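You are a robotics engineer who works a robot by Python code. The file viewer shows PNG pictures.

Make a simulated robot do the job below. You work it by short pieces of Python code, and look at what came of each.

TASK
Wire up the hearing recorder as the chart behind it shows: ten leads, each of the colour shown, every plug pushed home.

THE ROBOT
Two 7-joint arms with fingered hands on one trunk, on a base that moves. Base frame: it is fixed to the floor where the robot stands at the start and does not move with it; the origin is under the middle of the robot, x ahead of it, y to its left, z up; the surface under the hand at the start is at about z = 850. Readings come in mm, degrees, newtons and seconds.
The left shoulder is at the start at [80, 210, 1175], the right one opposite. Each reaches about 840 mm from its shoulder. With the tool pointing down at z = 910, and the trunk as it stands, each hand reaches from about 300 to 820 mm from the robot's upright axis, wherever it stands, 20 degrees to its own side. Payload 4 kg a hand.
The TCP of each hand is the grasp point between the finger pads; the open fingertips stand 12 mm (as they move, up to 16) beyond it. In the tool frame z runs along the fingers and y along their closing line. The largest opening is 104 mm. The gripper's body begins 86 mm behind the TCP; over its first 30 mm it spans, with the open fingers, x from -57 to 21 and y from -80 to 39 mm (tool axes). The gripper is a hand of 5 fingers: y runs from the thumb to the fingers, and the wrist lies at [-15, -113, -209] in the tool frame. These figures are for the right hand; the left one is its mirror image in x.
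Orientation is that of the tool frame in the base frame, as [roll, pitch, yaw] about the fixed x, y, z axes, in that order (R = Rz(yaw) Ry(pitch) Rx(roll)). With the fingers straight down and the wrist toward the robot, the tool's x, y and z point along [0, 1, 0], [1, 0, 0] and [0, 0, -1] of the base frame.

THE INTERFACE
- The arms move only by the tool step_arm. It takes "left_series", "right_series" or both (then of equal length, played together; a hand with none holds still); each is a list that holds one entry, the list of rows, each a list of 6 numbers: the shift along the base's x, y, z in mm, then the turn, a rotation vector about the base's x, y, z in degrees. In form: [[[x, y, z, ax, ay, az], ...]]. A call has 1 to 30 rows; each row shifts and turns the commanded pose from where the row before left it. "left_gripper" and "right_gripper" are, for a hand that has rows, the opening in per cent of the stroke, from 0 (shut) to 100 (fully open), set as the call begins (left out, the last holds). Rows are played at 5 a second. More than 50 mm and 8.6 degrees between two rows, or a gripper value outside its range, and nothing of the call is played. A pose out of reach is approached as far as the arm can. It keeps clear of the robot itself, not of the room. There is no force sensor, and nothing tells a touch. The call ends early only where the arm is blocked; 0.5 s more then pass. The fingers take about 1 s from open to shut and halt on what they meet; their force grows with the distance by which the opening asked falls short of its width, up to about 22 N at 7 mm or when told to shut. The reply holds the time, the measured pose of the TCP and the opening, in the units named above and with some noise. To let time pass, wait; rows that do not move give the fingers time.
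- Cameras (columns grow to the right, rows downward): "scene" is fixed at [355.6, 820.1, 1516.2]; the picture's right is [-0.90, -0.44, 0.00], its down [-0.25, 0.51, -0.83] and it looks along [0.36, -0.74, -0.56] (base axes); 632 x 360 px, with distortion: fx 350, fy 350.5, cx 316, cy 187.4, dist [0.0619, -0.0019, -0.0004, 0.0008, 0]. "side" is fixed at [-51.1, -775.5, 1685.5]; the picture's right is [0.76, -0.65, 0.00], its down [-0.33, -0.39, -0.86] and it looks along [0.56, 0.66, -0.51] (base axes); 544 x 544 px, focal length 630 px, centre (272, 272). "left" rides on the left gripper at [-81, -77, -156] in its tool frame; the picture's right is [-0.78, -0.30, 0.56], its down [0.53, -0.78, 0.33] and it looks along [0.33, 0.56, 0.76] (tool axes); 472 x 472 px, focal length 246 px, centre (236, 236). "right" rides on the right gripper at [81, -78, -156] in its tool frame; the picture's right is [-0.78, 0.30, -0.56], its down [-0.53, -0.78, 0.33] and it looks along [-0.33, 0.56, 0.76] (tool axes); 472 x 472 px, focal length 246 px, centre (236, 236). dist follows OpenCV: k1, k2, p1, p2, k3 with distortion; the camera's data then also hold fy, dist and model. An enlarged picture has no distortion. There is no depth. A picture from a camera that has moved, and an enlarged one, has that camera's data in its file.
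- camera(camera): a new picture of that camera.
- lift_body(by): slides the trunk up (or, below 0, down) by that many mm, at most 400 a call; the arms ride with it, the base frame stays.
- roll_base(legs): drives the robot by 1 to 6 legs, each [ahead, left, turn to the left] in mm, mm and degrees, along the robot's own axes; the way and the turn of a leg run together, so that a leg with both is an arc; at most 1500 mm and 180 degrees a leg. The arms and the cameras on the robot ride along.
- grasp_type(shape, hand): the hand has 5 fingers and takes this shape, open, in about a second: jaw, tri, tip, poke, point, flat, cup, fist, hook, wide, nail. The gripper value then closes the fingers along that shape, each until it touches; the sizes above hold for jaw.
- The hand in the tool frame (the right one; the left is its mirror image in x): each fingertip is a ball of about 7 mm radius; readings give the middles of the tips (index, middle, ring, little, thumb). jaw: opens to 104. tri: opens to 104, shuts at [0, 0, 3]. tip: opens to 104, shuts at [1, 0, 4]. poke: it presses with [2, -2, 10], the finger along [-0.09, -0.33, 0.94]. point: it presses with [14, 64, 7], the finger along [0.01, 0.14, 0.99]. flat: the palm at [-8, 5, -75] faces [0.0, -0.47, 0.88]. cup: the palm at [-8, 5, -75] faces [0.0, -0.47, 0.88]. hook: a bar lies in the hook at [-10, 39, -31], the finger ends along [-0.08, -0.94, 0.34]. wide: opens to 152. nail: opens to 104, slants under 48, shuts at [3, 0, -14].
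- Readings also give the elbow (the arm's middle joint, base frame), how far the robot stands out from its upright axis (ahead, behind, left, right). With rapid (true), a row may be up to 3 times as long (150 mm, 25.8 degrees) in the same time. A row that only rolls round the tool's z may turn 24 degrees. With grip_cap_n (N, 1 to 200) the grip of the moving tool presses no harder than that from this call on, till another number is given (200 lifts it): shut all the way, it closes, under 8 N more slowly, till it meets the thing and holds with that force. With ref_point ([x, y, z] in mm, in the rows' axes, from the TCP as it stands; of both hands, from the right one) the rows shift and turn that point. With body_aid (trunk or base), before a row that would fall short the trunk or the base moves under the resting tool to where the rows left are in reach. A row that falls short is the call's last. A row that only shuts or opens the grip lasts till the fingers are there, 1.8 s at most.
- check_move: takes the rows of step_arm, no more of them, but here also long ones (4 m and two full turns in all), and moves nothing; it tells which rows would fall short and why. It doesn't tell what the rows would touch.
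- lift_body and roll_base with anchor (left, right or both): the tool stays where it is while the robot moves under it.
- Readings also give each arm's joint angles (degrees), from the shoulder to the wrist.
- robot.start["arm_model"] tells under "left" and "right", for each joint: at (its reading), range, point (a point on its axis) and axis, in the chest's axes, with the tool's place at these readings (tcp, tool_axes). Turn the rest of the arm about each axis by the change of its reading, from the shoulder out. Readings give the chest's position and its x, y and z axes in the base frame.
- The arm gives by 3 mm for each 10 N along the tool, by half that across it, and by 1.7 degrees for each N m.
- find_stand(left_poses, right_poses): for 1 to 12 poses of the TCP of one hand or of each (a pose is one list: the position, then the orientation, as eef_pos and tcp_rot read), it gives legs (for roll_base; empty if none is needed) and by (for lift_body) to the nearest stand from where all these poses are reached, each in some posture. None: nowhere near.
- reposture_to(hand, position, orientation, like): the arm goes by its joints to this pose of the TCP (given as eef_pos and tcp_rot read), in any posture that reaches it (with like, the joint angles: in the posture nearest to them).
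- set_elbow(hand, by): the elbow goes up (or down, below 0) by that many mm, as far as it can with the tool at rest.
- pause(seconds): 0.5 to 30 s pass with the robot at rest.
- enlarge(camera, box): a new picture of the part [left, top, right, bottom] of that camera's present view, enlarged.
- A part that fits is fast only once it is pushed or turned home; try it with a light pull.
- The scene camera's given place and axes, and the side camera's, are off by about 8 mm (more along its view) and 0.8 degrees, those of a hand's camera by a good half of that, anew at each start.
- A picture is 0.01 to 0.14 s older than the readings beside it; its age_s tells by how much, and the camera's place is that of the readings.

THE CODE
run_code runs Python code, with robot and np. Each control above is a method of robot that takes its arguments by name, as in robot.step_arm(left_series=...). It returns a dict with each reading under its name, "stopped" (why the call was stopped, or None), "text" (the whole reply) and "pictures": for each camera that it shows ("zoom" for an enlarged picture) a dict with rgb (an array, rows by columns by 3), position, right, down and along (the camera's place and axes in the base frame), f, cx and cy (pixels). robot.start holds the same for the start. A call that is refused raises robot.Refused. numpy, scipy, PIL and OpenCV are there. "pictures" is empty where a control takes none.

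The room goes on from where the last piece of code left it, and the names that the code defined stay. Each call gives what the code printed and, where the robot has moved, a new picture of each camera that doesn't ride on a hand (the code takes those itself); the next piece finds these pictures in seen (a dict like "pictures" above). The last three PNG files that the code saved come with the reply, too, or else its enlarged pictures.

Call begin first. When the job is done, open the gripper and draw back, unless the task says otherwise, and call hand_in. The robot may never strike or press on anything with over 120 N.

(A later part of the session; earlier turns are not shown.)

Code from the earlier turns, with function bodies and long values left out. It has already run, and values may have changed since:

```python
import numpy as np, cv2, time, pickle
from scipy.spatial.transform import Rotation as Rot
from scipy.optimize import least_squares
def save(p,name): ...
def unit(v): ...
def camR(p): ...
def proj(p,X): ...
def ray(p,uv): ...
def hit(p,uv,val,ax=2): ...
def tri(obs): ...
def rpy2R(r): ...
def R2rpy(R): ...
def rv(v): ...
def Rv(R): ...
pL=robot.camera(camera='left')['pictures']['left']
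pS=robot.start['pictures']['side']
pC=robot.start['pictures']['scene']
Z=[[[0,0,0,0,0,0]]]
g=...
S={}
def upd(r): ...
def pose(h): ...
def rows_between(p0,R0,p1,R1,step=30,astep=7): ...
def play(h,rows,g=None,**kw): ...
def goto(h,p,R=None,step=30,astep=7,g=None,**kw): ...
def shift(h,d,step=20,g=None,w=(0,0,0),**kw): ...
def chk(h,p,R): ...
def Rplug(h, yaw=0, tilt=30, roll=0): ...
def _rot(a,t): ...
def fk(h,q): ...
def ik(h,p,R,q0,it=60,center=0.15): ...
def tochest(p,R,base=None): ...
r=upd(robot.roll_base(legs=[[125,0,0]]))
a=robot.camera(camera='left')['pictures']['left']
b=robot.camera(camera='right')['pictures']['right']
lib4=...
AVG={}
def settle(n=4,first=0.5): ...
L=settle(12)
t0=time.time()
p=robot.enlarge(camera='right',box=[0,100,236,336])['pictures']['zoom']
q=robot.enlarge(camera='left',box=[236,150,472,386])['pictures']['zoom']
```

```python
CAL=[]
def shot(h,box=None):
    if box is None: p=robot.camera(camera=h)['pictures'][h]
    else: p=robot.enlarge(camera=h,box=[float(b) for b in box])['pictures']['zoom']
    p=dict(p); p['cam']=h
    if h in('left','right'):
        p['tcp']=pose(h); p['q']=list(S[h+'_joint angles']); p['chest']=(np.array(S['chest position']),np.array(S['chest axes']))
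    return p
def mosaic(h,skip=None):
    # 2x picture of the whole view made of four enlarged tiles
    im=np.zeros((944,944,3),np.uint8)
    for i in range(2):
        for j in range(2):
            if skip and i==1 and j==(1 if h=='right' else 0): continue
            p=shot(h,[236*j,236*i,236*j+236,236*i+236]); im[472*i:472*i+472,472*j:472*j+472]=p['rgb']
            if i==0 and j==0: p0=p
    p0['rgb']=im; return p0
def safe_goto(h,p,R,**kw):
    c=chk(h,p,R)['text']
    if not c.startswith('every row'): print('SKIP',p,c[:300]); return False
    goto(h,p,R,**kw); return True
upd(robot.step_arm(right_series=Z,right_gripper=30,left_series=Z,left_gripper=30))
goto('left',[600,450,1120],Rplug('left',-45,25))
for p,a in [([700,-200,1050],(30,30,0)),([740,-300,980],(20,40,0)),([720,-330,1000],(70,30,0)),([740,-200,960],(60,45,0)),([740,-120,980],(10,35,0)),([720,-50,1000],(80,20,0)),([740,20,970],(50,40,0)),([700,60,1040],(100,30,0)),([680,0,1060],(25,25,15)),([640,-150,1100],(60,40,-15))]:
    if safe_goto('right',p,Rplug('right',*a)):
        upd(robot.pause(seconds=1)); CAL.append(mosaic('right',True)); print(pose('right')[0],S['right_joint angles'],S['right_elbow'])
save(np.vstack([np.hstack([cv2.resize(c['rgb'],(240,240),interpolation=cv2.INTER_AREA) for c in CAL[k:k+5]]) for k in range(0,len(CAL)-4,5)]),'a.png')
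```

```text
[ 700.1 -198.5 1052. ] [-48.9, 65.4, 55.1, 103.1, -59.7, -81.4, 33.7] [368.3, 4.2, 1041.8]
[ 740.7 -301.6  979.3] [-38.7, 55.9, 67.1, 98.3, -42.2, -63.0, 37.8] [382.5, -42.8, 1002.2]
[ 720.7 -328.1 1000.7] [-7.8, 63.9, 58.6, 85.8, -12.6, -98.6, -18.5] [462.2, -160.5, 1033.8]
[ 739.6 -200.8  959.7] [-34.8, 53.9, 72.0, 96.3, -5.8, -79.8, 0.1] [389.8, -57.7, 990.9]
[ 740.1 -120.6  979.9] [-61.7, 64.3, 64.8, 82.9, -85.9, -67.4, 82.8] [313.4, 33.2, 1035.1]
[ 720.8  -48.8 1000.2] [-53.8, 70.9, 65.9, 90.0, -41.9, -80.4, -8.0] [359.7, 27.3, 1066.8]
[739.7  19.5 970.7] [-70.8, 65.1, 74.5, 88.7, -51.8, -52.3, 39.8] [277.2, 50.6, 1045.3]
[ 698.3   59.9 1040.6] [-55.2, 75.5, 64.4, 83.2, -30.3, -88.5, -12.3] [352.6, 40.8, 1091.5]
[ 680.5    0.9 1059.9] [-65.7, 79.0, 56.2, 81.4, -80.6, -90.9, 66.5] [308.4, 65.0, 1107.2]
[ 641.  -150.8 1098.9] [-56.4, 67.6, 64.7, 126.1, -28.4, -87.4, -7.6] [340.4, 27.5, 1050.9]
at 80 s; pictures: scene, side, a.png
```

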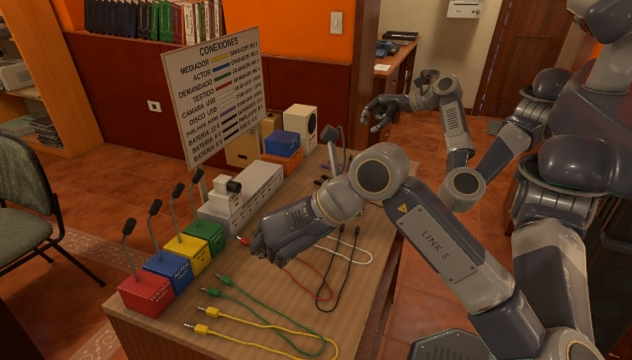

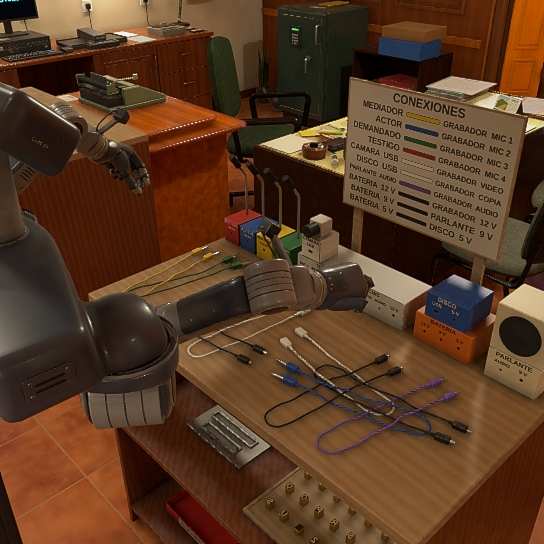

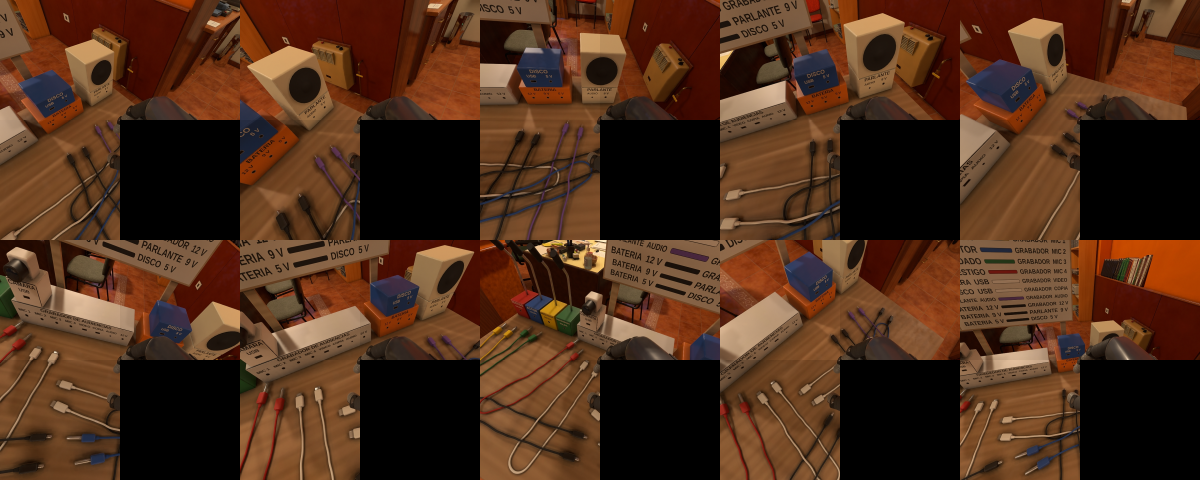

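```python
safe_goto('right',[620,-400,1100],Rplug('right',45,25))
for p,a in [([700,400,1050],(-30,30,0)),([730,450,990],(-20,40,0)),([710,470,1000],(-70,30,0)),([730,370,970],(-60,45,0)),([730,260,980],(-10,35,0)),([720,200,1000],(-80,20,0)),([740,100,970],(-50,40,0)),([700,40,1040],(-100,30,0)),([680,100,1060],(-25,25,-15)),([640,250,1100],(-60,40,15))]:
    if safe_goto('left',p,Rplug('left',*a)):
        upd(robot.pause(seconds=1)); CAL.append(mosaic('left',True)); print(pose('left')[0],S['left_joint angles'],S['left_elbow'])
pickle.dump(CAL,open('cal.pkl','wb'))
save(np.vstack([np.hstack([cv2.resize(c['rgb'],(240,240),interpolation=cv2.INTER_AREA) for c in CAL[k:k+5]]) for k in range(10,len(CAL)-4,5)]),'a.png')
for c in CAL:
    t,R=c['tcp']; h=c['cam']
    M=R.T@camR(c)
    if c is CAL[0] or c is CAL[10]: M0=M
    qp,qR,_,_=fk(h,c['q']); qp=c['chest'][0]+c['chest'][1].T@qp
    print(h,R.T@(c['position']-t),Rv(M@M0.T), qp-t)
```

```text
[ 697.7  400.8 1051.3] [68.8, 78.1, -68.0, 96.8, 45.7, -80.9, 89.2] [296.6, 488.4, 1106.9]
[731.7 450.5 990.2] [70.5, 66.2, -72.2, 90.5, 30.2, -66.9, 98.7] [278.4, 473.3, 1048.0]
[708.6 468.6 999.6] [72.4, 75.4, -66.2, 65.1, 87.8, -62.9, 14.5] [275.7, 492.1, 1094.2]
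[730.1 370.1 970.7] [74.0, 63.4, -71.9, 82.4, 73.8, -48.2, 43.0] [257.8, 472.8, 1034.9]
[730.4 259.2 979.3] [39.2, 66.0, -73.6, 95.2, 15.3, -102.0, 127.1] [403.2, 395.4, 1049.1]
[722.9 200.6 999.1] [50.7, 75.7, -71.1, 91.2, 60.4, -69.8, 52.5] [372.6, 444.9, 1089.9]
[737.8  98.7 969.8] [36.0, 60.7, -75.0, 98.8, 20.0, -74.8, 107.8] [403.2, 377.8, 1023.7]
[ 700.5   41.7 1041.4] [35.4, 77.5, -67.3, 87.7, 73.2, -65.2, 46.9] [434.7, 393.0, 1102.9]
[ 679.8  100.4 1061.1] [26.0, 91.3, -73.3, 92.9, 59.5, -105.3, 134.2] [467.4, 358.1, 1183.4]
[ 639.9  250.1 1099.2] [80.1, 81.2, -73.5, 122.9, 51.3, -57.4, 86.6] [238.8, 503.3, 1121.5]
right [  81.65  -79.05 -155.95] [0. 0. 0.] [-1.35 -2.08  1.28]
right [  82.18  -77.65 -156.16] [ 0.13 -0.05  0.04] [-1.78 -1.9   0.64]
right [  80.95  -79.01 -156.48] [0.18 0.02 0.14] [-2.67 -2.15  0.34]
right [  80.74  -79.39 -155.89] [-0.11  0.02  0.14] [-3.46 -1.21  1.63]
right [  80.12  -78.94 -157.08] [0.1  0.01 0.06] [-2.56 -0.56  1.06]
right [  81.53  -79.37 -154.97] [-0.02 -0.02  0.03] [-2.38 -2.48  0.16]
right [  81.49  -80.17 -156.3 ] [0.05 0.05 0.02] [-2.66 -1.54  1.57]
right [  81.65  -77.46 -154.75] [ 0.19 -0.07 -0.08] [-1.31 -1.31 -0.07]
right [  80.39  -78.05 -156.88] [ 0.09 -0.08  0.09] [-2.38 -0.67  1.42]
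right [  82.88  -78.94 -157.65] [ 0.14 -0.11  0.06] [-2.27 -1.39  1.42]
left [ -81.05  -76.69 -153.96] [0. 0. 0.] [-1.89 -1.76  1.57]
left [ -81.76  -78.23 -153.69] [-0.07  0.1   0.09] [-2.33 -2.8   1.47]
left [ -81.11  -76.77 -155.74] [-0.06  0.1   0.09] [-0.55 -1.91  1.78]
left [ -81.27  -77.06 -156.06] [-0.12  0.09  0.17] [-1.02 -1.59  1.75]
left [ -82.28  -77.76 -154.57] [0.01 0.09 0.27] [-1.6  -0.69  2.34]
left [ -80.92  -78.81 -156.68] [0.09 0.07 0.17] [-2.93 -1.45  2.96]
left [ -82.34  -77.84 -156.7 ] [0.02 0.05 0.14] [-1.86 -2.06  1.86]
left [ -81.81  -77.44 -156.03] [0.06 0.05 0.21] [-2.67 -0.88  2.04]
left [ -82.    -78.15 -154.23] [0.13 0.02 0.11] [-2.12 -2.93  0.76]
left [ -81.9   -78.59 -154.87] [0.04 0.27 0.09] [-2.54 -2.84  1.65]
at 112 s; pictures: scene, side, a.png
```

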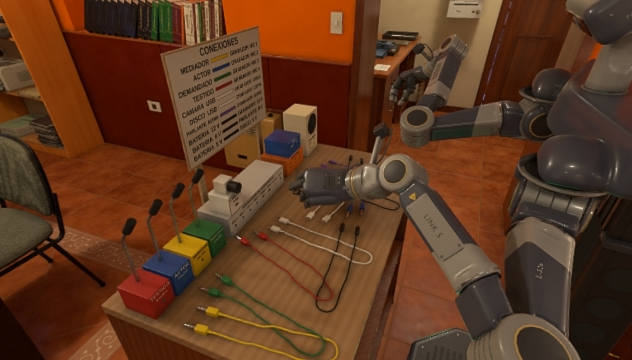

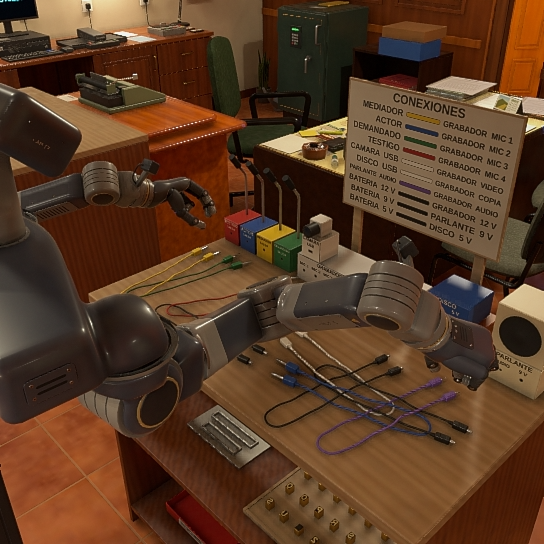

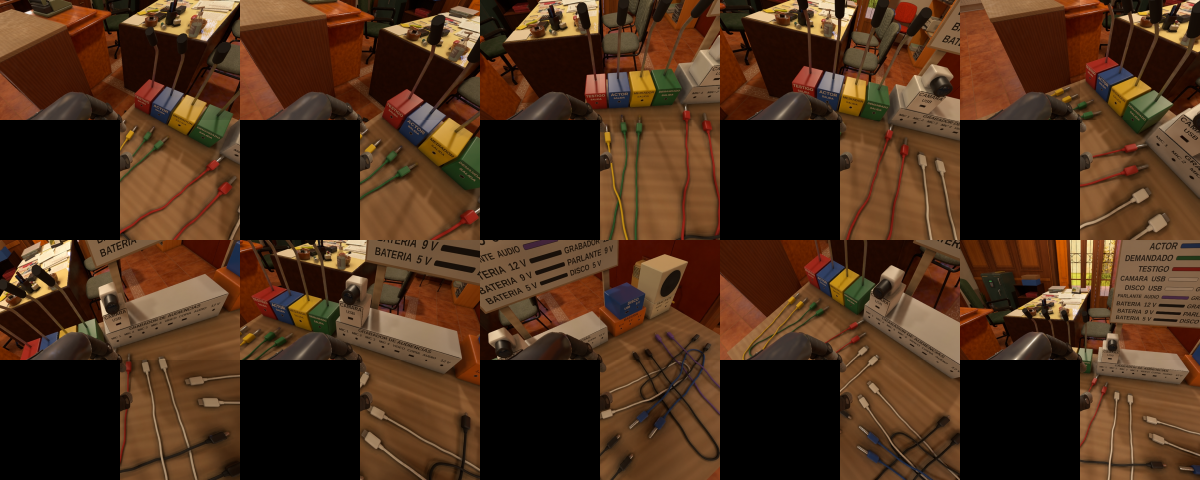

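```python
import itertools
from scipy.sparse import lil_matrix
sift=cv2.SIFT_create(nfeatures=5000,contrastThreshold=0.015,enable_precise_upscale=True)
def feats(c):
    g=cv2.cvtColor(c['rgb'],cv2.COLOR_RGB2GRAY); m=np.full(g.shape,255,np.uint8)
    if c['cam']=='right': m[462:,462:]=0; m[340:,480:]=0
    else: m[462:,:482]=0; m[340:,:464]=0
    k,d=sift.detectAndCompute(g,m); d=np.sqrt(d/(d.sum(1,keepdims=True)+1e-6))
    return np.array([a.pt for a in k])+0.5,d.astype(np.float32),np.array([a.size for a in k])
F=[feats(c) for c in CAL]; print([len(f[0]) for f in F])
def rays(c,uv):
    d=np.c_[(uv[:,0]-c['cx'])/c['f'],(uv[:,1]-c['cy'])/c['f'],np.ones(len(uv))]@camR(c).T
    return d/np.linalg.norm(d,axis=1,keepdims=True)
bf=cv2.BFMatcher()
def matches(CAL,F,tol):
    M=[]
    for i,j in itertools.combinations(range(len(CAL)),2):
        m=bf.knnMatch(F[i][1],F[j][1],k=2); m=np.array([(a.queryIdx,a.trainIdx) for a,b in m if a.distance<0.72*b.distance])
        if len(m)<5: continue
        a=rays(CAL[i],F[i][0][m[:,0]]); b=rays(CAL[j],F[j][0][m[:,1]]); t=np.array(CAL[j]['position'])-CAL[i]['position']
        n=np.cross(a,b); nn=np.linalg.norm(n,axis=1); dist=np.abs(n@t)/nn
        s=np.einsum('ij,ij->i',np.cross(t,b),n)/nn**2; s2=np.einsum('ij,ij->i',np.cross(t,a),n)/nn**2
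        ok=(s>120)&(s2>120)&(s<4000)&(dist<tol*(8+s*0.015))
        if ok.sum()>=6: M+=[((i,x),(j,y)) for x,y in m[ok]]
    return M
def tracks(M):
    par={}
    def f(x):
        while par.setdefault(x,x)!=x: par[x]=par[par[x]]; x=par[x]
        return x
    for a,b in M: par[f(a)]=f(b)
    G={}
    for x in list(par): G.setdefault(f(x),[]).append(x)
    return [g for g in G.values() if len(set(a for a,b in g))==len(g)]
t0=time.time(); M=matches(CAL,F,1.0); T=tracks(M); print(len(M),len(T),np.bincount([len(t) for t in T]),time.time()-t0)
```

```text
[1118, 959, 1234, 1445, 727, 1352, 1593, 1702, 995, 2741, 2227, 2057, 2219, 2778, 1855, 2027, 2572, 2382, 1669, 3358]
8296 3120 [   0    0 2025  616  249  121   52   33   16    6    2] 15.719298362731934
at 112 s; pictures: none, as the robot has not moved
```

```python
MN={}
for h,sg in(('right',1),('left',-1)):
    Ms=[c['tcp'][1].T@camR(c) for c in CAL if c['cam']==h]
    MN[h]=(np.mean([c['tcp'][1].T@(c['position']-c['tcp'][0]) for c in CAL if c['cam']==h],0),Rot.from_matrix(Ms).mean().as_matrix())
def BA(CAL,OBS,X0,sp=0.7,sr=0.08,iters=15,spx=0.6):
    # OBS rows: view, point, u, v, weight. unknowns: 2 mounts (camera axes), per view noise (world axes), points
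    nv=len(CAL); vi=OBS[:,0].astype(int); pi=OBS[:,1].astype(int); uv=OBS[:,2:4]; W0=OBS[:,4]
    P0=np.array([c['position'] for c in CAL],float); R0=np.array([camR(c) for c in CAL]); hh=np.array([c['cam']=='left' for c in CAL]).astype(int)
    K=np.array([[c['f'],c['cx'],c['cy']] for c in CAL])
    def cams(x):
        m=x[:12].reshape(2,6)[hh]; e=x[12:].reshape(nv,6)
        return P0+np.einsum('nij,nj->ni',R0,m[:,:3])+e[:,:3], Rot.from_rotvec(e[:,3:],degrees=True).as_matrix()@R0@Rot.from_rotvec(m[:,3:],degrees=True).as_matrix()
    def res(x,X):
        P,R=cams(x); c=np.einsum('nji,nj->ni',R[vi],X[pi]-P[vi])
        return (c[:,:2]/c[:,2:]*K[vi,:1]+K[vi,1:]-uv)/spx
    x=np.zeros(12+6*nv); X=X0.copy(); n=len(x)
    pw=1/np.r_[np.tile([6,6,6,.7,.7,.7],2),np.tile([sp]*3+[sr]*3,nv)]
    for it in range(iters):
        r=res(x,X); e=np.linalg.norm(r,axis=1); cs=max(1.5,20/2**it); w=W0/(1+(e/cs)**2)
        Jc=np.zeros((len(r),2,n))
        for k in range(6):
            d=np.zeros(n); d[[k,6+k]]=1e-4; J=(res(x+d,X)-r)/1e-4; Jc[np.arange(len(r)),:,6*hh[vi]+k]=J
            d=np.zeros(n); d[12+k::6]=1e-4; J=(res(x+d,X)-r)/1e-4; Jc[np.arange(len(r)),:,12+6*vi+k]=J
        Jp=np.stack([(res(x,X+np.eye(3)[k]*1e-3)-r)/1e-3 for k in range(3)],2)
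        sw=np.sqrt(w)[:,None]; Jc*=sw[:,:,None]; Jp*=sw[:,:,None]; r=r*sw
        A=Jc.reshape(-1,n); H=A.T@A+np.diag(pw**2); g=A.T@r.ravel()+pw**2*x
        V=np.zeros((len(X),3,3)); np.add.at(V,pi,np.einsum('nki,nkj->nij',Jp,Jp)); V+=1e-5*np.eye(3)
        gp=np.zeros((len(X),3)); np.add.at(gp,pi,np.einsum('nki,nk->ni',Jp,r))
        Wm=np.zeros((len(X),n,3)); np.add.at(Wm,pi,np.einsum('nki,nkj->nij',Jc,Jp))
        Vi=np.linalg.inv(V); WV=Wm@Vi
        Hs=H-np.tensordot(WV,Wm,axes=([0,2],[0,2])); gs=g-np.einsum('pij,pj->i',WV,gp)
        dx=-np.linalg.solve(Hs,gs); dX=-np.einsum('pij,pj->pi',Vi,gp+np.einsum('pij,i->pj',Wm,dx))
        x+=dx; X+=dX
    e=np.linalg.norm(res(x,X),axis=1)*spx
    return x,X,cams(x),e,np.sqrt(np.diag(np.linalg.inv(Hs)))
X0=[];OBS=[]
for t in T:
    X,e=tri([(CAL[i],F[i][0][k]) for i,k in t]); d=np.linalg.norm(X-CAL[t[0][0]]['position'])
    dirs=np.array([unit(X-CAL[i]['position']) for i,k in t])
    if max(e)>8+0.015*d or d>4000 or (dirs@dirs.T).min()>0.999: continue
    for i,k in t: OBS.append([i,len(X0),*F[i][0][k],1/(1+(F[i][2][k]/5)**2)])
    X0.append(X)
X0=np.array(X0);OBS=np.array(OBS)
x,X,(CP,CR),e,sd=BA(CAL,OBS,X0)
print(len(X),np.percentile(e,[50,75,90])); print(x[:12].reshape(2,6)); print(sd[:12].reshape(2,6)); print(x[12:].reshape(-1,6))
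```

```text
2527 [0.2  0.42 1.21]
[[ 1.79 -0.76 -1.71 -0.06 -0.02  0.08]
 [-1.53  1.61  6.61 -0.17 -0.04 -0.1 ]]
[[0.42 0.6  0.86 0.04 0.05 0.05]
 [0.42 0.6  0.86 0.04 0.05 0.05]]
[[ 0.14 -0.85 -0.38 -0.03  0.03 -0.02]
 [-0.82 -0.04 -0.04 -0.01 -0.02 -0.01]
 [ 0.46 -0.05  0.24 -0.01 -0.01 -0.05]
 [ 0.08  0.02  0.37 -0.05  0.04  0.14]
 [ 0.69  0.89  0.23 -0.05 -0.03 -0.01]
 [-0.21 -0.53  0.19  0.01  0.03 -0.03]
 [ 0.47 -0.5   0.17  0.01  0.04 -0.04]
 [ 0.04 -0.56  0.27  0.04 -0.01 -0.08]
 [ 0.69  1.07  0.17  0.05 -0.06  0.09]
 [ 0.25  0.13 -1.04 -0.   -0.01 -0.01]
 [ 0.26 -0.32  0.75  0.07 -0.04 -0.04]
 [-0.99  0.55  0.21 -0.04 -0.01 -0.06]
 [-0.05 -0.3  -0.01  0.    0.02  0.06]
 [ 0.03 -0.5  -0.62 -0.02  0.08 -0.03]
 [-0.16  0.97 -0.04 -0.02  0.03  0.01]
 [-0.58 -0.38 -0.18  0.   -0.08 -0.  ]
 [ 0.16 -0.09 -0.3  -0.03  0.01 -0.02]
 [-0.79 -0.19 -0.32  0.04  0.03  0.01]
 [-0.01  0.31  0.06  0.09  0.02 -0.  ]
 [ 0.33  0.38  0.27 -0.08 -0.04 -0.02]]
at 112 s; pictures: none, as the robot has not moved
```

```python
MO={'right':x[:6].copy(),'left':x[6:12].copy()}
def fixcam(p):
    p=dict(p); h=p['cam']; R=camR(p); p['raw']=(np.array(p['position']),R)
    p['position']=np.array(p['position'])+R@MO[h][:3]; R=R@rv(MO[h][3:]); p['right'],p['down'],p['along']=R.T; return p
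V=[]
for i,c in enumerate(CAL):
    v=dict(c); v['position']=CP[i]; v['right'],v['down'],v['along']=CR[i].T; V.append(v)
for h in['right','left']:
    E=[]
    for c,v in zip(CAL,V):
        if c['cam']!=h: continue
        Rt=camR(v)@rv(MO[h][3:]).T@MN[h][1].T; pt=v['position']-Rt@MN[h][1]@MO[h][:3]-Rt@MN[h][0]
        qp,qR,_,_=fk(h,c['q']); qp=c['chest'][0]+c['chest'][1].T@qp
        pc=c['position']-camR(c)@MN[h][1].T@MN[h][0]
        E.append(np.r_[c['tcp'][0]-pt,pc-pt,qp-pt,Rv(c['tcp'][1]@Rt.T)])
    E=np.array(E); print(h,E.mean(0),'\n',E.std(0), MN[h][0])
def rect(p,O,U,Vv,w,h,s):
    # picture of the plane O+u*U+v*V, s px per mm
    uu,vv=np.meshgrid((np.arange(w)+.5)/s,(np.arange(h)+.5)/s); P=np.array(O)+uu[...,None]*np.array(U)+vv[...,None]*np.array(Vv)
    m=proj(p,P.reshape(-1,3)).reshape(h,w,2).astype(np.float32)-0.5
    m[((P-p['position'])@np.array(p['along']))<=0]=-10
    return cv2.remap(p['rgb'],m[...,0],m[...,1],cv2.INTER_LINEAR)
near=(X[:,0]>500)&(X[:,0]<1100)&(abs(X[:,1])<550)&(X[:,2]>840)&(X[:,2]<975)
import matplotlib; matplotlib.use('Agg'); import matplotlib.pyplot as plt
cnt=np.bincount(OBS[:,1].astype(int)); g=near&(cnt>=3)
f,a=plt.subplots(2,1,figsize=(11,7)); a[0].scatter(-X[g,1],X[g,0],c=X[g,2],s=4); a[0].grid(); a[1].scatter(-X[g,1],X[g,2],c=X[g,0],s=4); a[1].grid(); plt.tight_layout(); plt.savefig('a.png',dpi=90)
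```

```text
right [ 0.09 -0.06  0.01 -0.18  0.06 -0.02 -2.19 -1.59  0.96  0.    0.    0.  ] 
 [0.52 0.53 0.52 0.48 0.62 0.39 0.36 0.53 0.51 0.05 0.06 0.05] [  81.36  -78.8  -156.21]
left [-0.01 -0.22  0.01  0.18 -0.04  0.02 -1.96 -2.11  1.83 -0.   -0.   -0.  ] 
 [0.77 0.54 0.66 0.44 0.45 0.41 0.58 0.56 0.53 0.04 0.04 0.07] [ -81.64  -77.73 -155.25]
Traceback (most recent call last):
  File "code15", line 25, in <module>
    import matplotlib; matplotlib.use('Agg'); import matplotlib.pyplot as plt
    ^^^^^^^^^^^^^^^^^
ModuleNotFoundError: No module named 'matplotlib'
at 112 s; pictures: none, as the robot has not moved
```

```python
g=near&(cnt>=3)&(X[:,2]>870)&(X[:,0]>870)
for lo,hi in[(-420,-290),(-260,-115),(-90,240),(260,550)]:
    k=g&(X[:,1]>lo)&(X[:,1]<hi)&(X[:,2]<920); P=X[k]
    f=least_squares(lambda a:P[:,0]-a[0]-a[1]*P[:,1],[910,-0.06],loss='cauchy',f_scale=0.4); print(lo,hi,k.sum(),f.x[0],np.degrees(np.arctan(f.x[1])),np.median(abs(f.fun)))
k=near&(cnt>=3)&(X[:,2]<866); print(np.percentile(X[k,2],[5,10,25,50,75,90]))
ya=np.radians(3.7); AX=np.array([np.cos(ya),np.sin(ya),0]); AY=np.array([-np.sin(ya),np.cos(ya),0]); AZ=np.array([0,0,1.])
O=np.array([914,0,1000.])
a=rect(V[12],O+AY*570,-AY,-AZ,1200,480,3); b=rect(V[6],O+AY*250,-AY,-AZ,1200,400,3)
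c=rect(V[2],O-AY*60,-AY,-AZ,1200,480,3)
save(np.vstack([a[120:],rect(V[5],O+AY*270,-AY,-AZ,1200,480,3)[60:],c[100:]]),'a.png')
```

```text
Traceback (most recent call last):
  File "code16", line 2, in <module>
    g=near&(cnt>=3)&(X[:,2]>870)&(X[:,0]>870)
            ^^^
NameError: name 'cnt' is not defined
at 112 s; pictures: none, as the robot has not moved
```

```python
near=(X[:,0]>500)&(X[:,0]<1100)&(abs(X[:,1])<550)&(X[:,2]>840)&(X[:,2]<975); cnt=np.bincount(OBS[:,1].astype(int))
g=near&(cnt>=3)&(X[:,2]>870)&(X[:,0]>870)
for lo,hi in[(-420,-290),(-260,-115),(-90,240),(260,550)]:
    k=g&(X[:,1]>lo)&(X[:,1]<hi)&(X[:,2]<920); P=X[k]
    f=least_squares(lambda a:P[:,0]-a[0]-a[1]*P[:,1],[910,-0.06],loss='cauchy',f_scale=0.4); print(lo,hi,k.sum(),f.x[0],np.degrees(np.arctan(f.x[1])),np.median(abs(f.fun)),P.mean(0))
k=near&(cnt>=3)&(X[:,2]<866); print(np.percentile(X[k,2],[5,10,25,50,75,90]))
ya=np.radians(3.7); AX=np.array([np.cos(ya),np.sin(ya),0]); AY=np.array([-np.sin(ya),np.cos(ya),0]); AZ=np.array([0,0,1.])
O=np.array([914,0,1000.])
a=rect(V[12],O+AY*570,-AY,-AZ,1200,480,3)
c=rect(V[2],O-AY*60,-AY,-AZ,1200,480,3)
save(np.vstack([a[120:],rect(V[5],O+AY*270,-AY,-AZ,1200,480,3)[60:],c[100:]]),'a.png')
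```

```text
-420 -290 21 912.5617907561939 -3.438579698516006 0.5050736619107319 [ 933.24 -332.67  903.13]
-260 -115 39 916.0904692092029 -2.9644378830425606 0.3625933125083751 [ 925.79 -184.65  908.43]
-90 240 147 916.6220803355022 -2.8510045651506775 0.45996452019175926 [914.76  71.27 903.39]
260 550 78 916.8969303128887 -2.923746539331494 0.6738533478062365 [903.36 385.21 906.3 ]
[846.65 847.62 848.47 852.   856.34 858.67]
at 112 s; pictures: a.png
```

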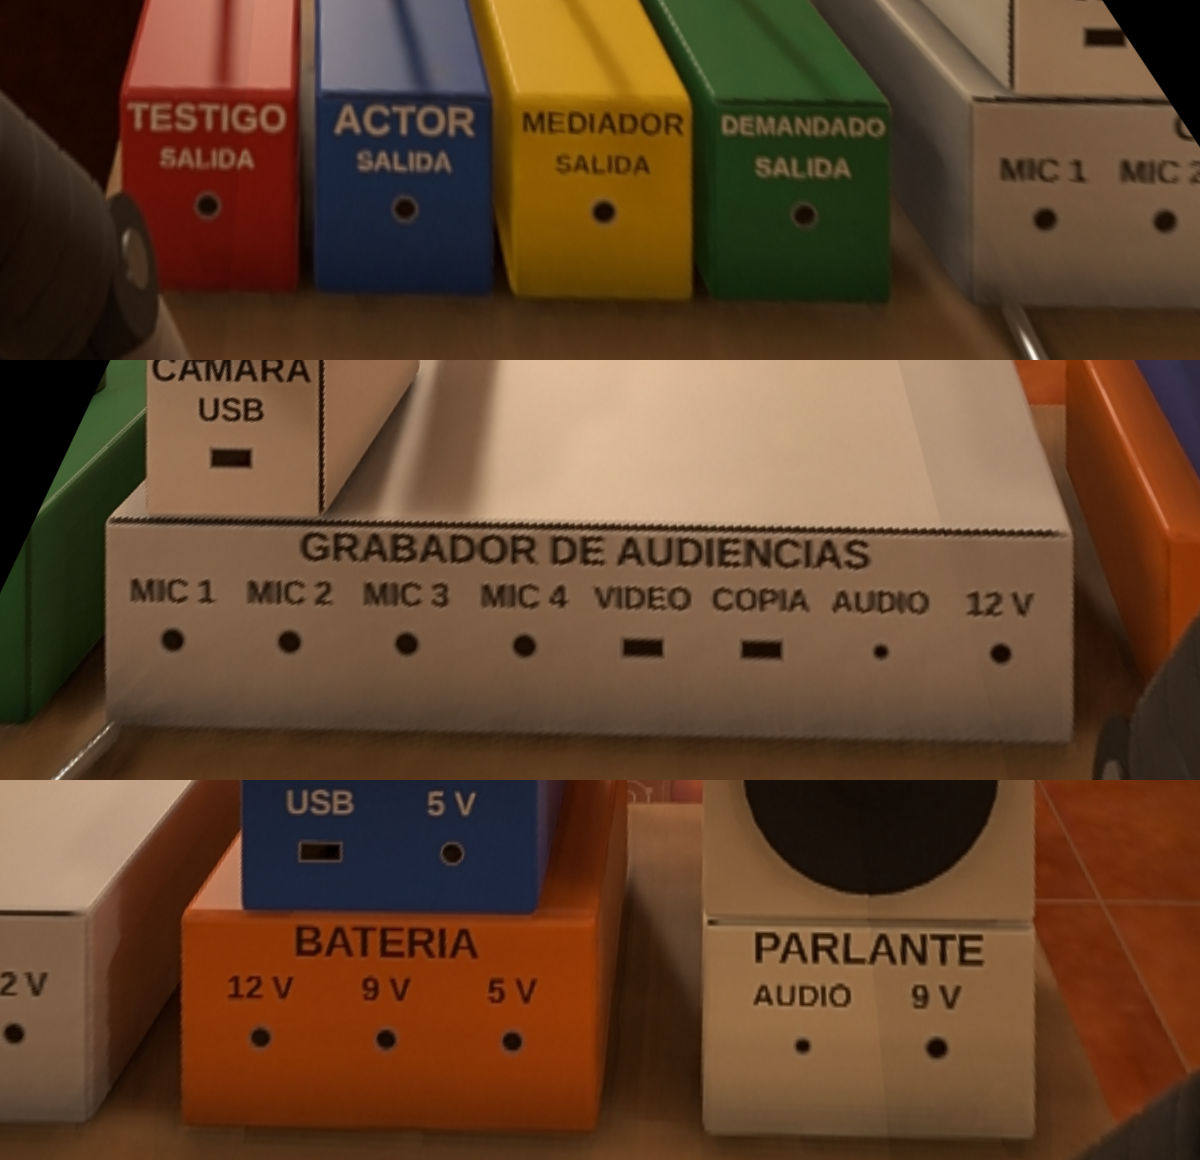

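```python
init={}
def onplane(v,O0,px,py,s=3):
    P=O0-AY*px/s-AZ*py/s; o=v['position']; d=P-o; n=np.array([1,0.0506,0]); return o+d*(916.5-o@n)/(d@n)
for n,px,py in[('testigo',207,205),('actor',405,208),('mediador',604,212),('demandado',804,215)]: init[n]=onplane(V[12],O+AY*570,px,py+120)
for n,px,py in[('mic1',172,640),('mic2',289,642),('mic3',406,644),('mic4',525,646),('video',643,648),('copia',762,650),('raudio',881,652),('r12',1001,654),('cam',231,458)]: init[n]=onplane(V[5],O+AY*270,px,py-300)
for n,px,py in[('dusb',320,852),('d5',452,854),('b12',260,1038),('b9',386,1040),('b5',512,1042),('paudio',803,1046),('p9',937,1048)]: init[n]=onplane(V[2],O-AY*60,px,py-680)
ya=np.radians(2.9); AX=np.array([np.cos(ya),np.sin(ya),0]); AY=np.array([-np.sin(ya),np.cos(ya),0])
from scipy import ndimage as ndi
USB=('video','copia','cam','dusb')
def blob(v,P,usb=False,s=8,W=24):
    O0=P+AY*W/2+AZ*W/2; im=rect(v,O0,-AY,-AZ,W*s,W*s,s); g=ndi.gaussian_filter(im.astype(float).max(2),1.5)
    if (im.max(2)==0).mean()>0.01: return None
    c=W*s//2; lo=g[c-16:c+16,c-16:c+16].min(); bg=np.median(g)
    if bg<lo*1.6+10: return None
    lab,n=ndi.label(g<lo+(bg-lo)*0.5); sub=g[c-16:c+16,c-16:c+16]; iy,ix=np.unravel_index(sub.argmin(),sub.shape); m=lab==lab[c-16+iy,c-16+ix]
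    m=ndi.binary_fill_holes(m); yy,xx=np.nonzero(m); 
    w=np.sqrt(xx.var())/s; hh=np.sqrt(yy.var())/s
    if usb: w*=12**.5; hh*=12**.5
    else: w*=4; hh*=4
    return O0-AY*(xx.mean()+.5)/s-AZ*(yy.mean()+.5)/s,w,hh
SO=[];names=list(init)
for k,n in enumerate(names):
    L=[]
    for i,v in enumerate(V):
        d=init[n]-v['position']
        if unit(d)@AX<0.35: continue
        b=blob(v,init[n],n in USB)
        if b is None: continue
        ex=(13.5,6) if n in USB else (4.6,4.6) if 'audio' in n else (7,7)
        if abs(b[1]-ex[0])<1.2 and abs(b[2]-ex[1])<1.4 and np.linalg.norm(b[0]-init[n])<3:
            L.append((i,b)); SO.append([i,len(X0)+k,*proj(v,b[0])[0],6.0])
    print(n,len(L),np.median([b[1:] for i,b in L],0),end='; ')
x,X2,(CP,CR),e,sd=BA(CAL,np.vstack([OBS,SO]),np.vstack([X,[init[n] for n in names]]),sp=0.5,sr=0.05)
print(x[:12].reshape(2,6),np.percentile(e[len(OBS):],[50,90]))
SK={n:X2[len(X0)+k] for k,n in enumerate(names)}
for n in SK: print(n,SK[n],round(SK[n]@AX,2),round(SK[n]@AY,2))
```

```text
testigo 7 [6.38 6.3 ]; actor 7 [6.02 5.75]; mediador 8 [7.32 7.11]; demandado 3 [6.16 5.67]; mic1 11 [7.36 7.12]; mic2 12 [7.42 7.17]; mic3 10 [7.44 7.22]; mic4 10 [7.42 7.2 ]; video 9 [13.2   5.49]; copia 9 [13.17  5.45]; raudio 13 [4.58 4.28]; r12 13 [6.59 6.31]; cam 9 [13.56  5.91]; dusb 3 [12.45  4.76]; d5 1 [5.96 5.62]; b12 9 [6.41 6.23]; b9 8 [6.41 6.26]; b5 8 [6.37 6.25]; paudio 8 [4.68 4.48]; p9 8 [6.54 6.46]; [[ 1.77 -0.79 -1.69 -0.06 -0.03  0.05]
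 [-1.5   1.67  6.64 -0.17 -0.06 -0.12]] [0.04 0.09]
testigo [890.87 501.53 880.81] 915.1 455.81
actor [894.32 433.59 880.83] 915.11 387.79
mediador [897.73 365.58 880.82] 915.07 319.69
demandado [901.24 297.61 880.78] 915.15 251.64
mic1 [905.14 216.56 880.92] 914.94 170.49
mic2 [907.15 176.57 880.92] 914.92 130.44
mic3 [909.15 136.56 880.92] 914.9 90.39
mic4 [911.17  96.54 880.9 ] 914.89 50.32
video [913.15  56.51 880.93] 914.84 10.23
copia [915.19  16.49 880.88] 914.85 -29.83
raudio [917.2  -23.51 880.89] 914.83 -69.88
r12 [919.2  -63.51 880.89] 914.81 -109.94
cam [906.13 196.5  943.02] 914.91 150.41
dusb [ 924.4  -166.66  942.96] 914.78 -213.21
d5 [ 927.23 -210.48  942.46] 915.39 -257.12
b12 [ 923.34 -146.55  880.89] 914.74 -193.08
b9 [ 925.41 -188.58  880.91] 914.68 -235.15
b5 [ 927.54 -230.6   880.87] 914.69 -277.24
paudio [ 932.45 -326.72  880.77] 914.72 -373.48
p9 [ 934.67 -370.79  880.74] 914.71 -417.6
at 112 s; pictures: none, as the robot has not moved
```

```python
MO={'right':x[:6].copy(),'left':x[6:12].copy()}
for i,v in enumerate(V): v['position']=CP[i]; v['right'],v['down'],v['along']=CR[i].T
ya=np.radians(2.93); AX=np.array([np.cos(ya),np.sin(ya),0]); AY=np.array([-np.sin(ya),np.cos(ya),0]); YA=2.93
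SK['d5']=AX*914.78+AY*(-257.2)+AZ*942.96
pickle.dump(dict(MO=MO,MN=MN,SK=SK),open('geo.pkl','wb'))
def handmask(v):
    m=np.ones(v['rgb'].shape[:2],np.uint8); s=m.shape[0]/944
    poly=np.array([(440,460),(560,370),(700,390),(944,520),(944,944),(360,944),(360,680)])*s
    if v['cam']=='left': poly[:,0]=m.shape[1]-poly[:,0]
    cv2.fillPoly(m,[poly.astype(np.int32)],0); return m
def ortho(Vs,x1=960,y1=560,w=1040,h=520,s=1.3,z=853):
    W,H=int(w*s),int(h*s); best=np.full((H,W),-1.); out=np.zeros((H,W,3),np.uint8); O0=np.array([x1,y1,z])
    uu,vv=np.meshgrid((np.arange(W)+.5)/s,(np.arange(H)+.5)/s); P=O0+uu[...,None]*[0,-1,0]+vv[...,None]*[-1,0,0]
    for v in Vs:
        im=rect(v,O0,[0,-1,0],[-1,0,0],W,H,s); v2=dict(v); v2['rgb']=handmask(v)*255; m=rect(v2,O0,[0,-1,0],[-1,0,0],W,H,s)>250
        d=P-v['position']; r=np.linalg.norm(d,axis=2); sc=(-d[...,2]/r)**2/r*m*(1.2 if v['cam']=='right' else 1)
        k=(sc>best)&m; out[k]=im[k]; best[k]=sc[k]
    out=np.clip(out*1.3,0,255).astype(np.uint8)
    for yy in range(int(np.ceil((y1-w)/100))*100,int(y1),100):
        u=int((y1-yy)*s); cv2.line(out,(u,0),(u,8),(255,255,255)); cv2.putText(out,str(yy),(u-12,20),0,0.4,(255,255,255))
    for xx in range(int(np.ceil((x1-h)/100))*100,int(x1),100):
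        u=int((x1-xx)*s); cv2.line(out,(0,u),(8,u),(255,255,255)); cv2.putText(out,str(xx),(10,u+4),0,0.4,(255,255,255))
    return out
save(ortho(V),'a.png')
```

```text
at 112 s; pictures: a.png
```

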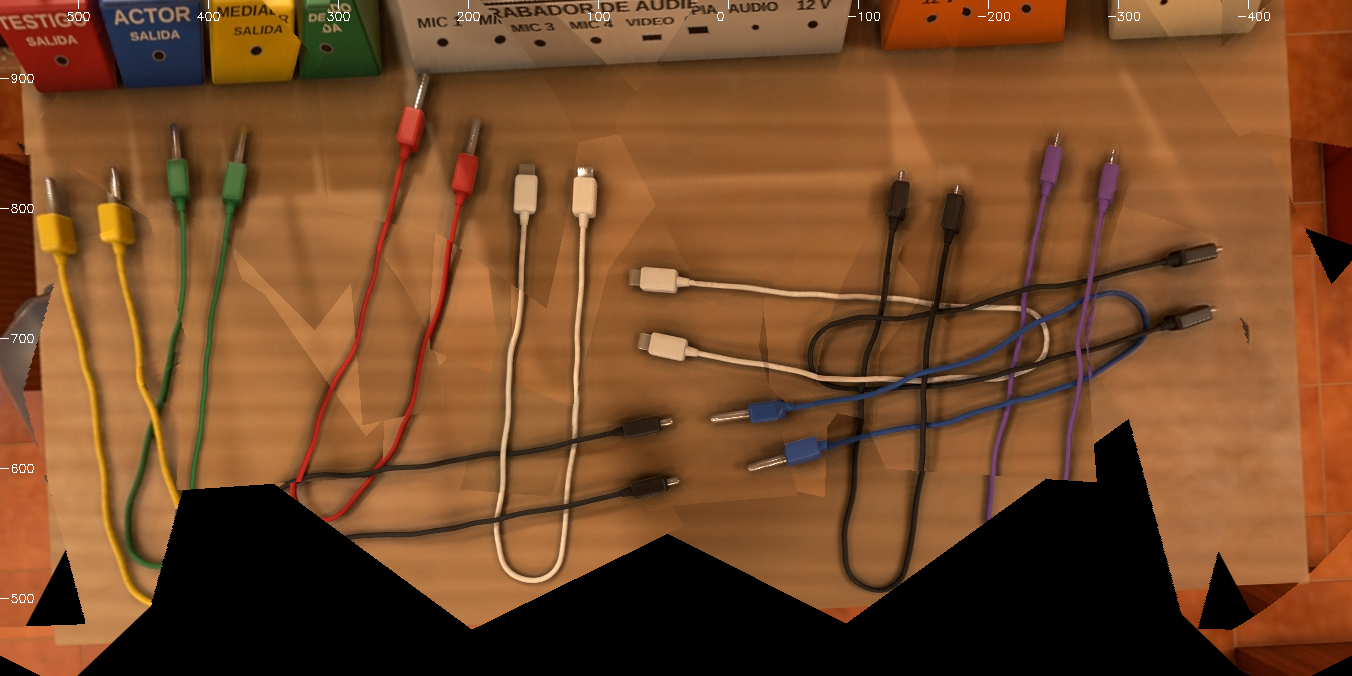

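```python
lib5 = r'''
FKB={'right':np.array([-2.19,-1.59,0.96]),'left':np.array([-1.96,-2.11,1.83])}
def snap(h,box=None):
    # calibrated picture; pose averaged over the camera's, the TCP's and the joints' readings
    p=shot(h,box)
    if h not in('left','right'): return p
    Rc=camR(p); Rt1=Rc@MN[h][1].T; t1=p['position']-Rt1@MN[h][0]; t2,Rt2=p['tcp']
    t3=p['chest'][0]+p['chest'][1].T@fk(h,p['q'])[0]-FKB[h]
    Rt=Rot.from_matrix([Rt1,Rt2]).mean().as_matrix(); t=0.42*t1+0.3*t2+0.28*t3
    p['T']=(t,Rt); p['spread']=(t1-t,t2-t,t3-t)
    Rc=Rt@MN[h][1]; p['position']=t+Rt@MN[h][0]+Rc@MO[h][:3]; Rc=Rc@rv(MO[h][3:]); p['right'],p['down'],p['along']=Rc.T
    return p
def camguess(h,t=None,R=None):
    if t is None: t,R=pose(h)
    Rc=R@MN[h][1]; pos=t+R@MN[h][0]+Rc@MO[h][:3]; Rc=Rc@rv(MO[h][3:])
    return dict(position=pos,right=Rc[:,0],down=Rc[:,1],along=Rc[:,2],f=246.1,cx=236.,cy=236.)
def look(h,P,size=70):
    # enlarged picture round the point P, about size mm wide
    if h in('left','right'): c=camguess(h); W=H=472
    else: c=robot.start['pictures'][h]; H,W=c['rgb'].shape[:2]
    uv=proj(c,P)[0]; d=(np.array(P)-c['position'])@np.array(c['along']); w=min(max(size*c['f']/d,40),H); 
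    l=np.clip(uv[0]-w/2,0,W-w); t=np.clip(uv[1]-w/2,0,H-w)
    return snap(h,[l,t,l+w,t+w])
def bright(im,k=1.3,g=0.85): return (255*np.clip(im/255*k,0,1)**g).astype(np.uint8)
def grid(ims,n=3,sz=None):
    ims=[i['rgb'] if isinstance(i,dict) else i for i in ims]
    if sz: ims=[cv2.resize(i,(sz,int(sz*i.shape[0]/i.shape[1])),interpolation=cv2.INTER_AREA) for i in ims]
    H=max(i.shape[0] for i in ims); W=max(i.shape[1] for i in ims); n=min(n,len(ims)); out=np.zeros((H*((len(ims)+n-1)//n),W*n,3),np.uint8)
    for k,i in enumerate(ims): out[H*(k//n):H*(k//n)+i.shape[0],W*(k%n):W*(k%n)+i.shape[1]]=i
    return out
'''
open('lib5.py','w').write(lib5); exec(lib5)
safe_goto('left',[600,450,1120],Rplug('left',-45,25))
safe_goto('right',[690,-60,950],Rplug('right',70,15)); upd(robot.pause(seconds=1))
c1=[look('right',P,70) for P in[(745,53,853),(812,110,853),(643,-20,853),(632,60,853),(808,-131,853),(835,200,853)]]
save(bright(grid(c1,3,400)),'a.png'); print(c1[0]['spread'],c1[0]['position'],S['right_elbow'])
```

```text
(array([-0.61, -0.2 , -0.04]), array([ 0.56, -0.12, -0.21]), array([0.3 , 0.43, 0.29])) [ 628.55    1.64 1124.53] [314.6, 11.3, 999.8]
at 120 s; pictures: scene, side, a.png
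```

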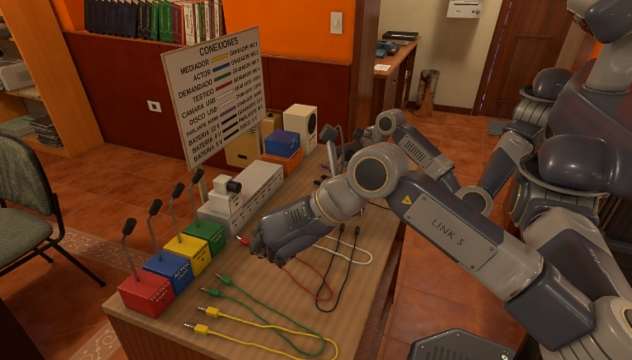

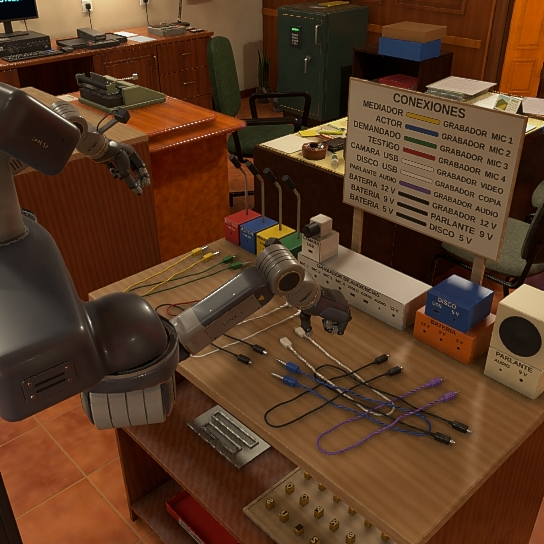

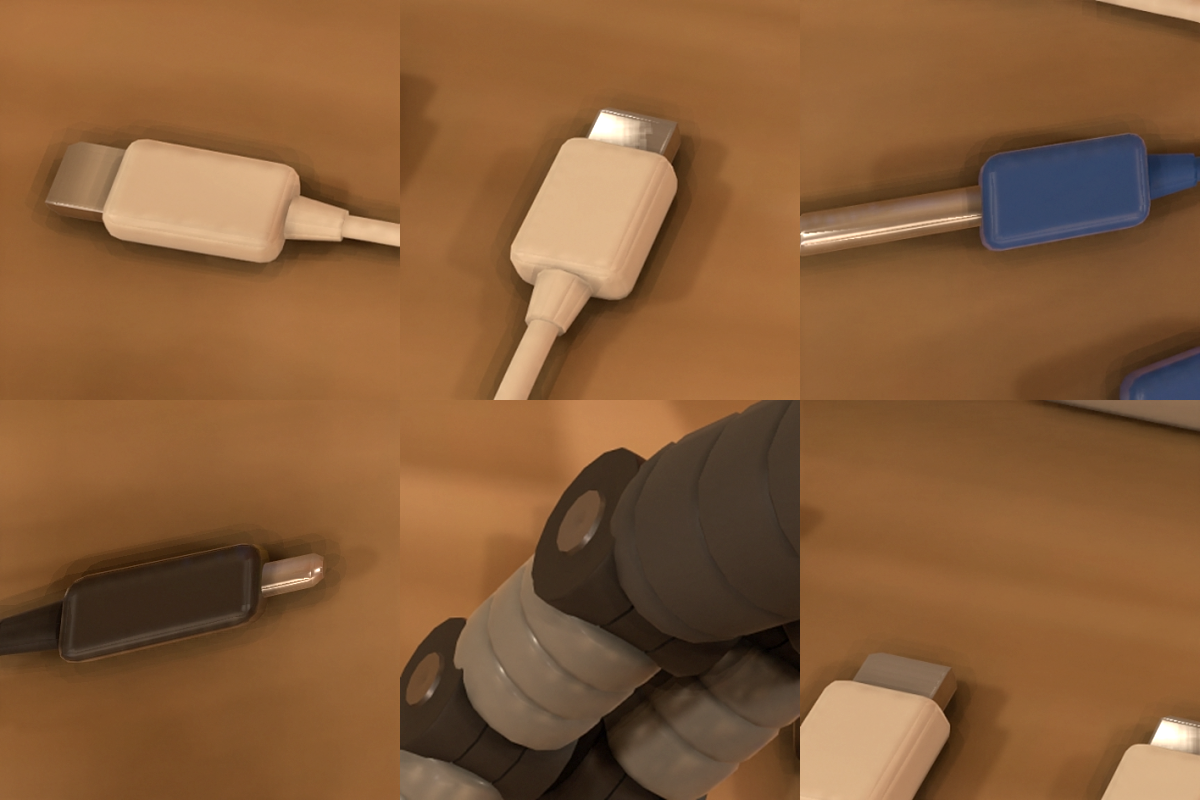

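```python
PP={'W2a':(745,53,853),'W1b':(812,110,853),'B1':(643,-20,853),'K1a':(632,60,853),'P1':(835,-248,853),'K2a':(808,-131,853),'R2':(835,200,853)}
CU={k:[] for k in PP}
def vis(h,P):
    c=camguess(h); uv=proj(c,P)[0]
    if (np.array(P)-c['position'])@c['along']<50 or min(uv)<22 or max(uv)>450: return False
    m=handmask(dict(rgb=np.zeros((472,472,3)),cam=h)); return bool(m[int(uv[1]),int(uv[0])])
def gather():
    for k,P in PP.items():
        if vis('right',P): CU[k].append(look('right',P,90))
gather()
for p,a in [([600,-120,940],(60,30,0)),([740,-230,940],(100,5,25)),([720,-220,940],(40,35,0)),([760,-300,930],(70,20,0)),([730,20,940],(80,25,20)),([600,-10,950],(40,35,0))]:
    if safe_goto('right',p,Rplug('right',*a)): upd(robot.pause(seconds=1)); gather()
print({k:len(v) for k,v in CU.items()})
def top(v,P,yaw=0,L=80,W=40,s=5):
    u=rv([0,0,yaw])[:,0]; w=rv([0,0,yaw])[:,1]
    return rect(v,np.array(P)-u*L/2+w*W/2,u,-w,int(L*s),int(W*s),s)
YW={'W2a':88,'W1b':0,'B1':97,'K1a':-80,'P1':-8,'K2a':-7,'R2':-12}
ims=[]
for k in PP:
    l=[top(v,PP[k],YW[k],s=3.5) for v in CU[k][:4]]; l+=[l[0]*0]*(4-len(l)); ims+=l
save(bright(grid(ims,4)),'a.png')
```

```text
{'W2a': 4, 'W1b': 4, 'B1': 2, 'K1a': 4, 'P1': 4, 'K2a': 5, 'R2': 1}
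at 139 s; pictures: scene, side, a.png
```

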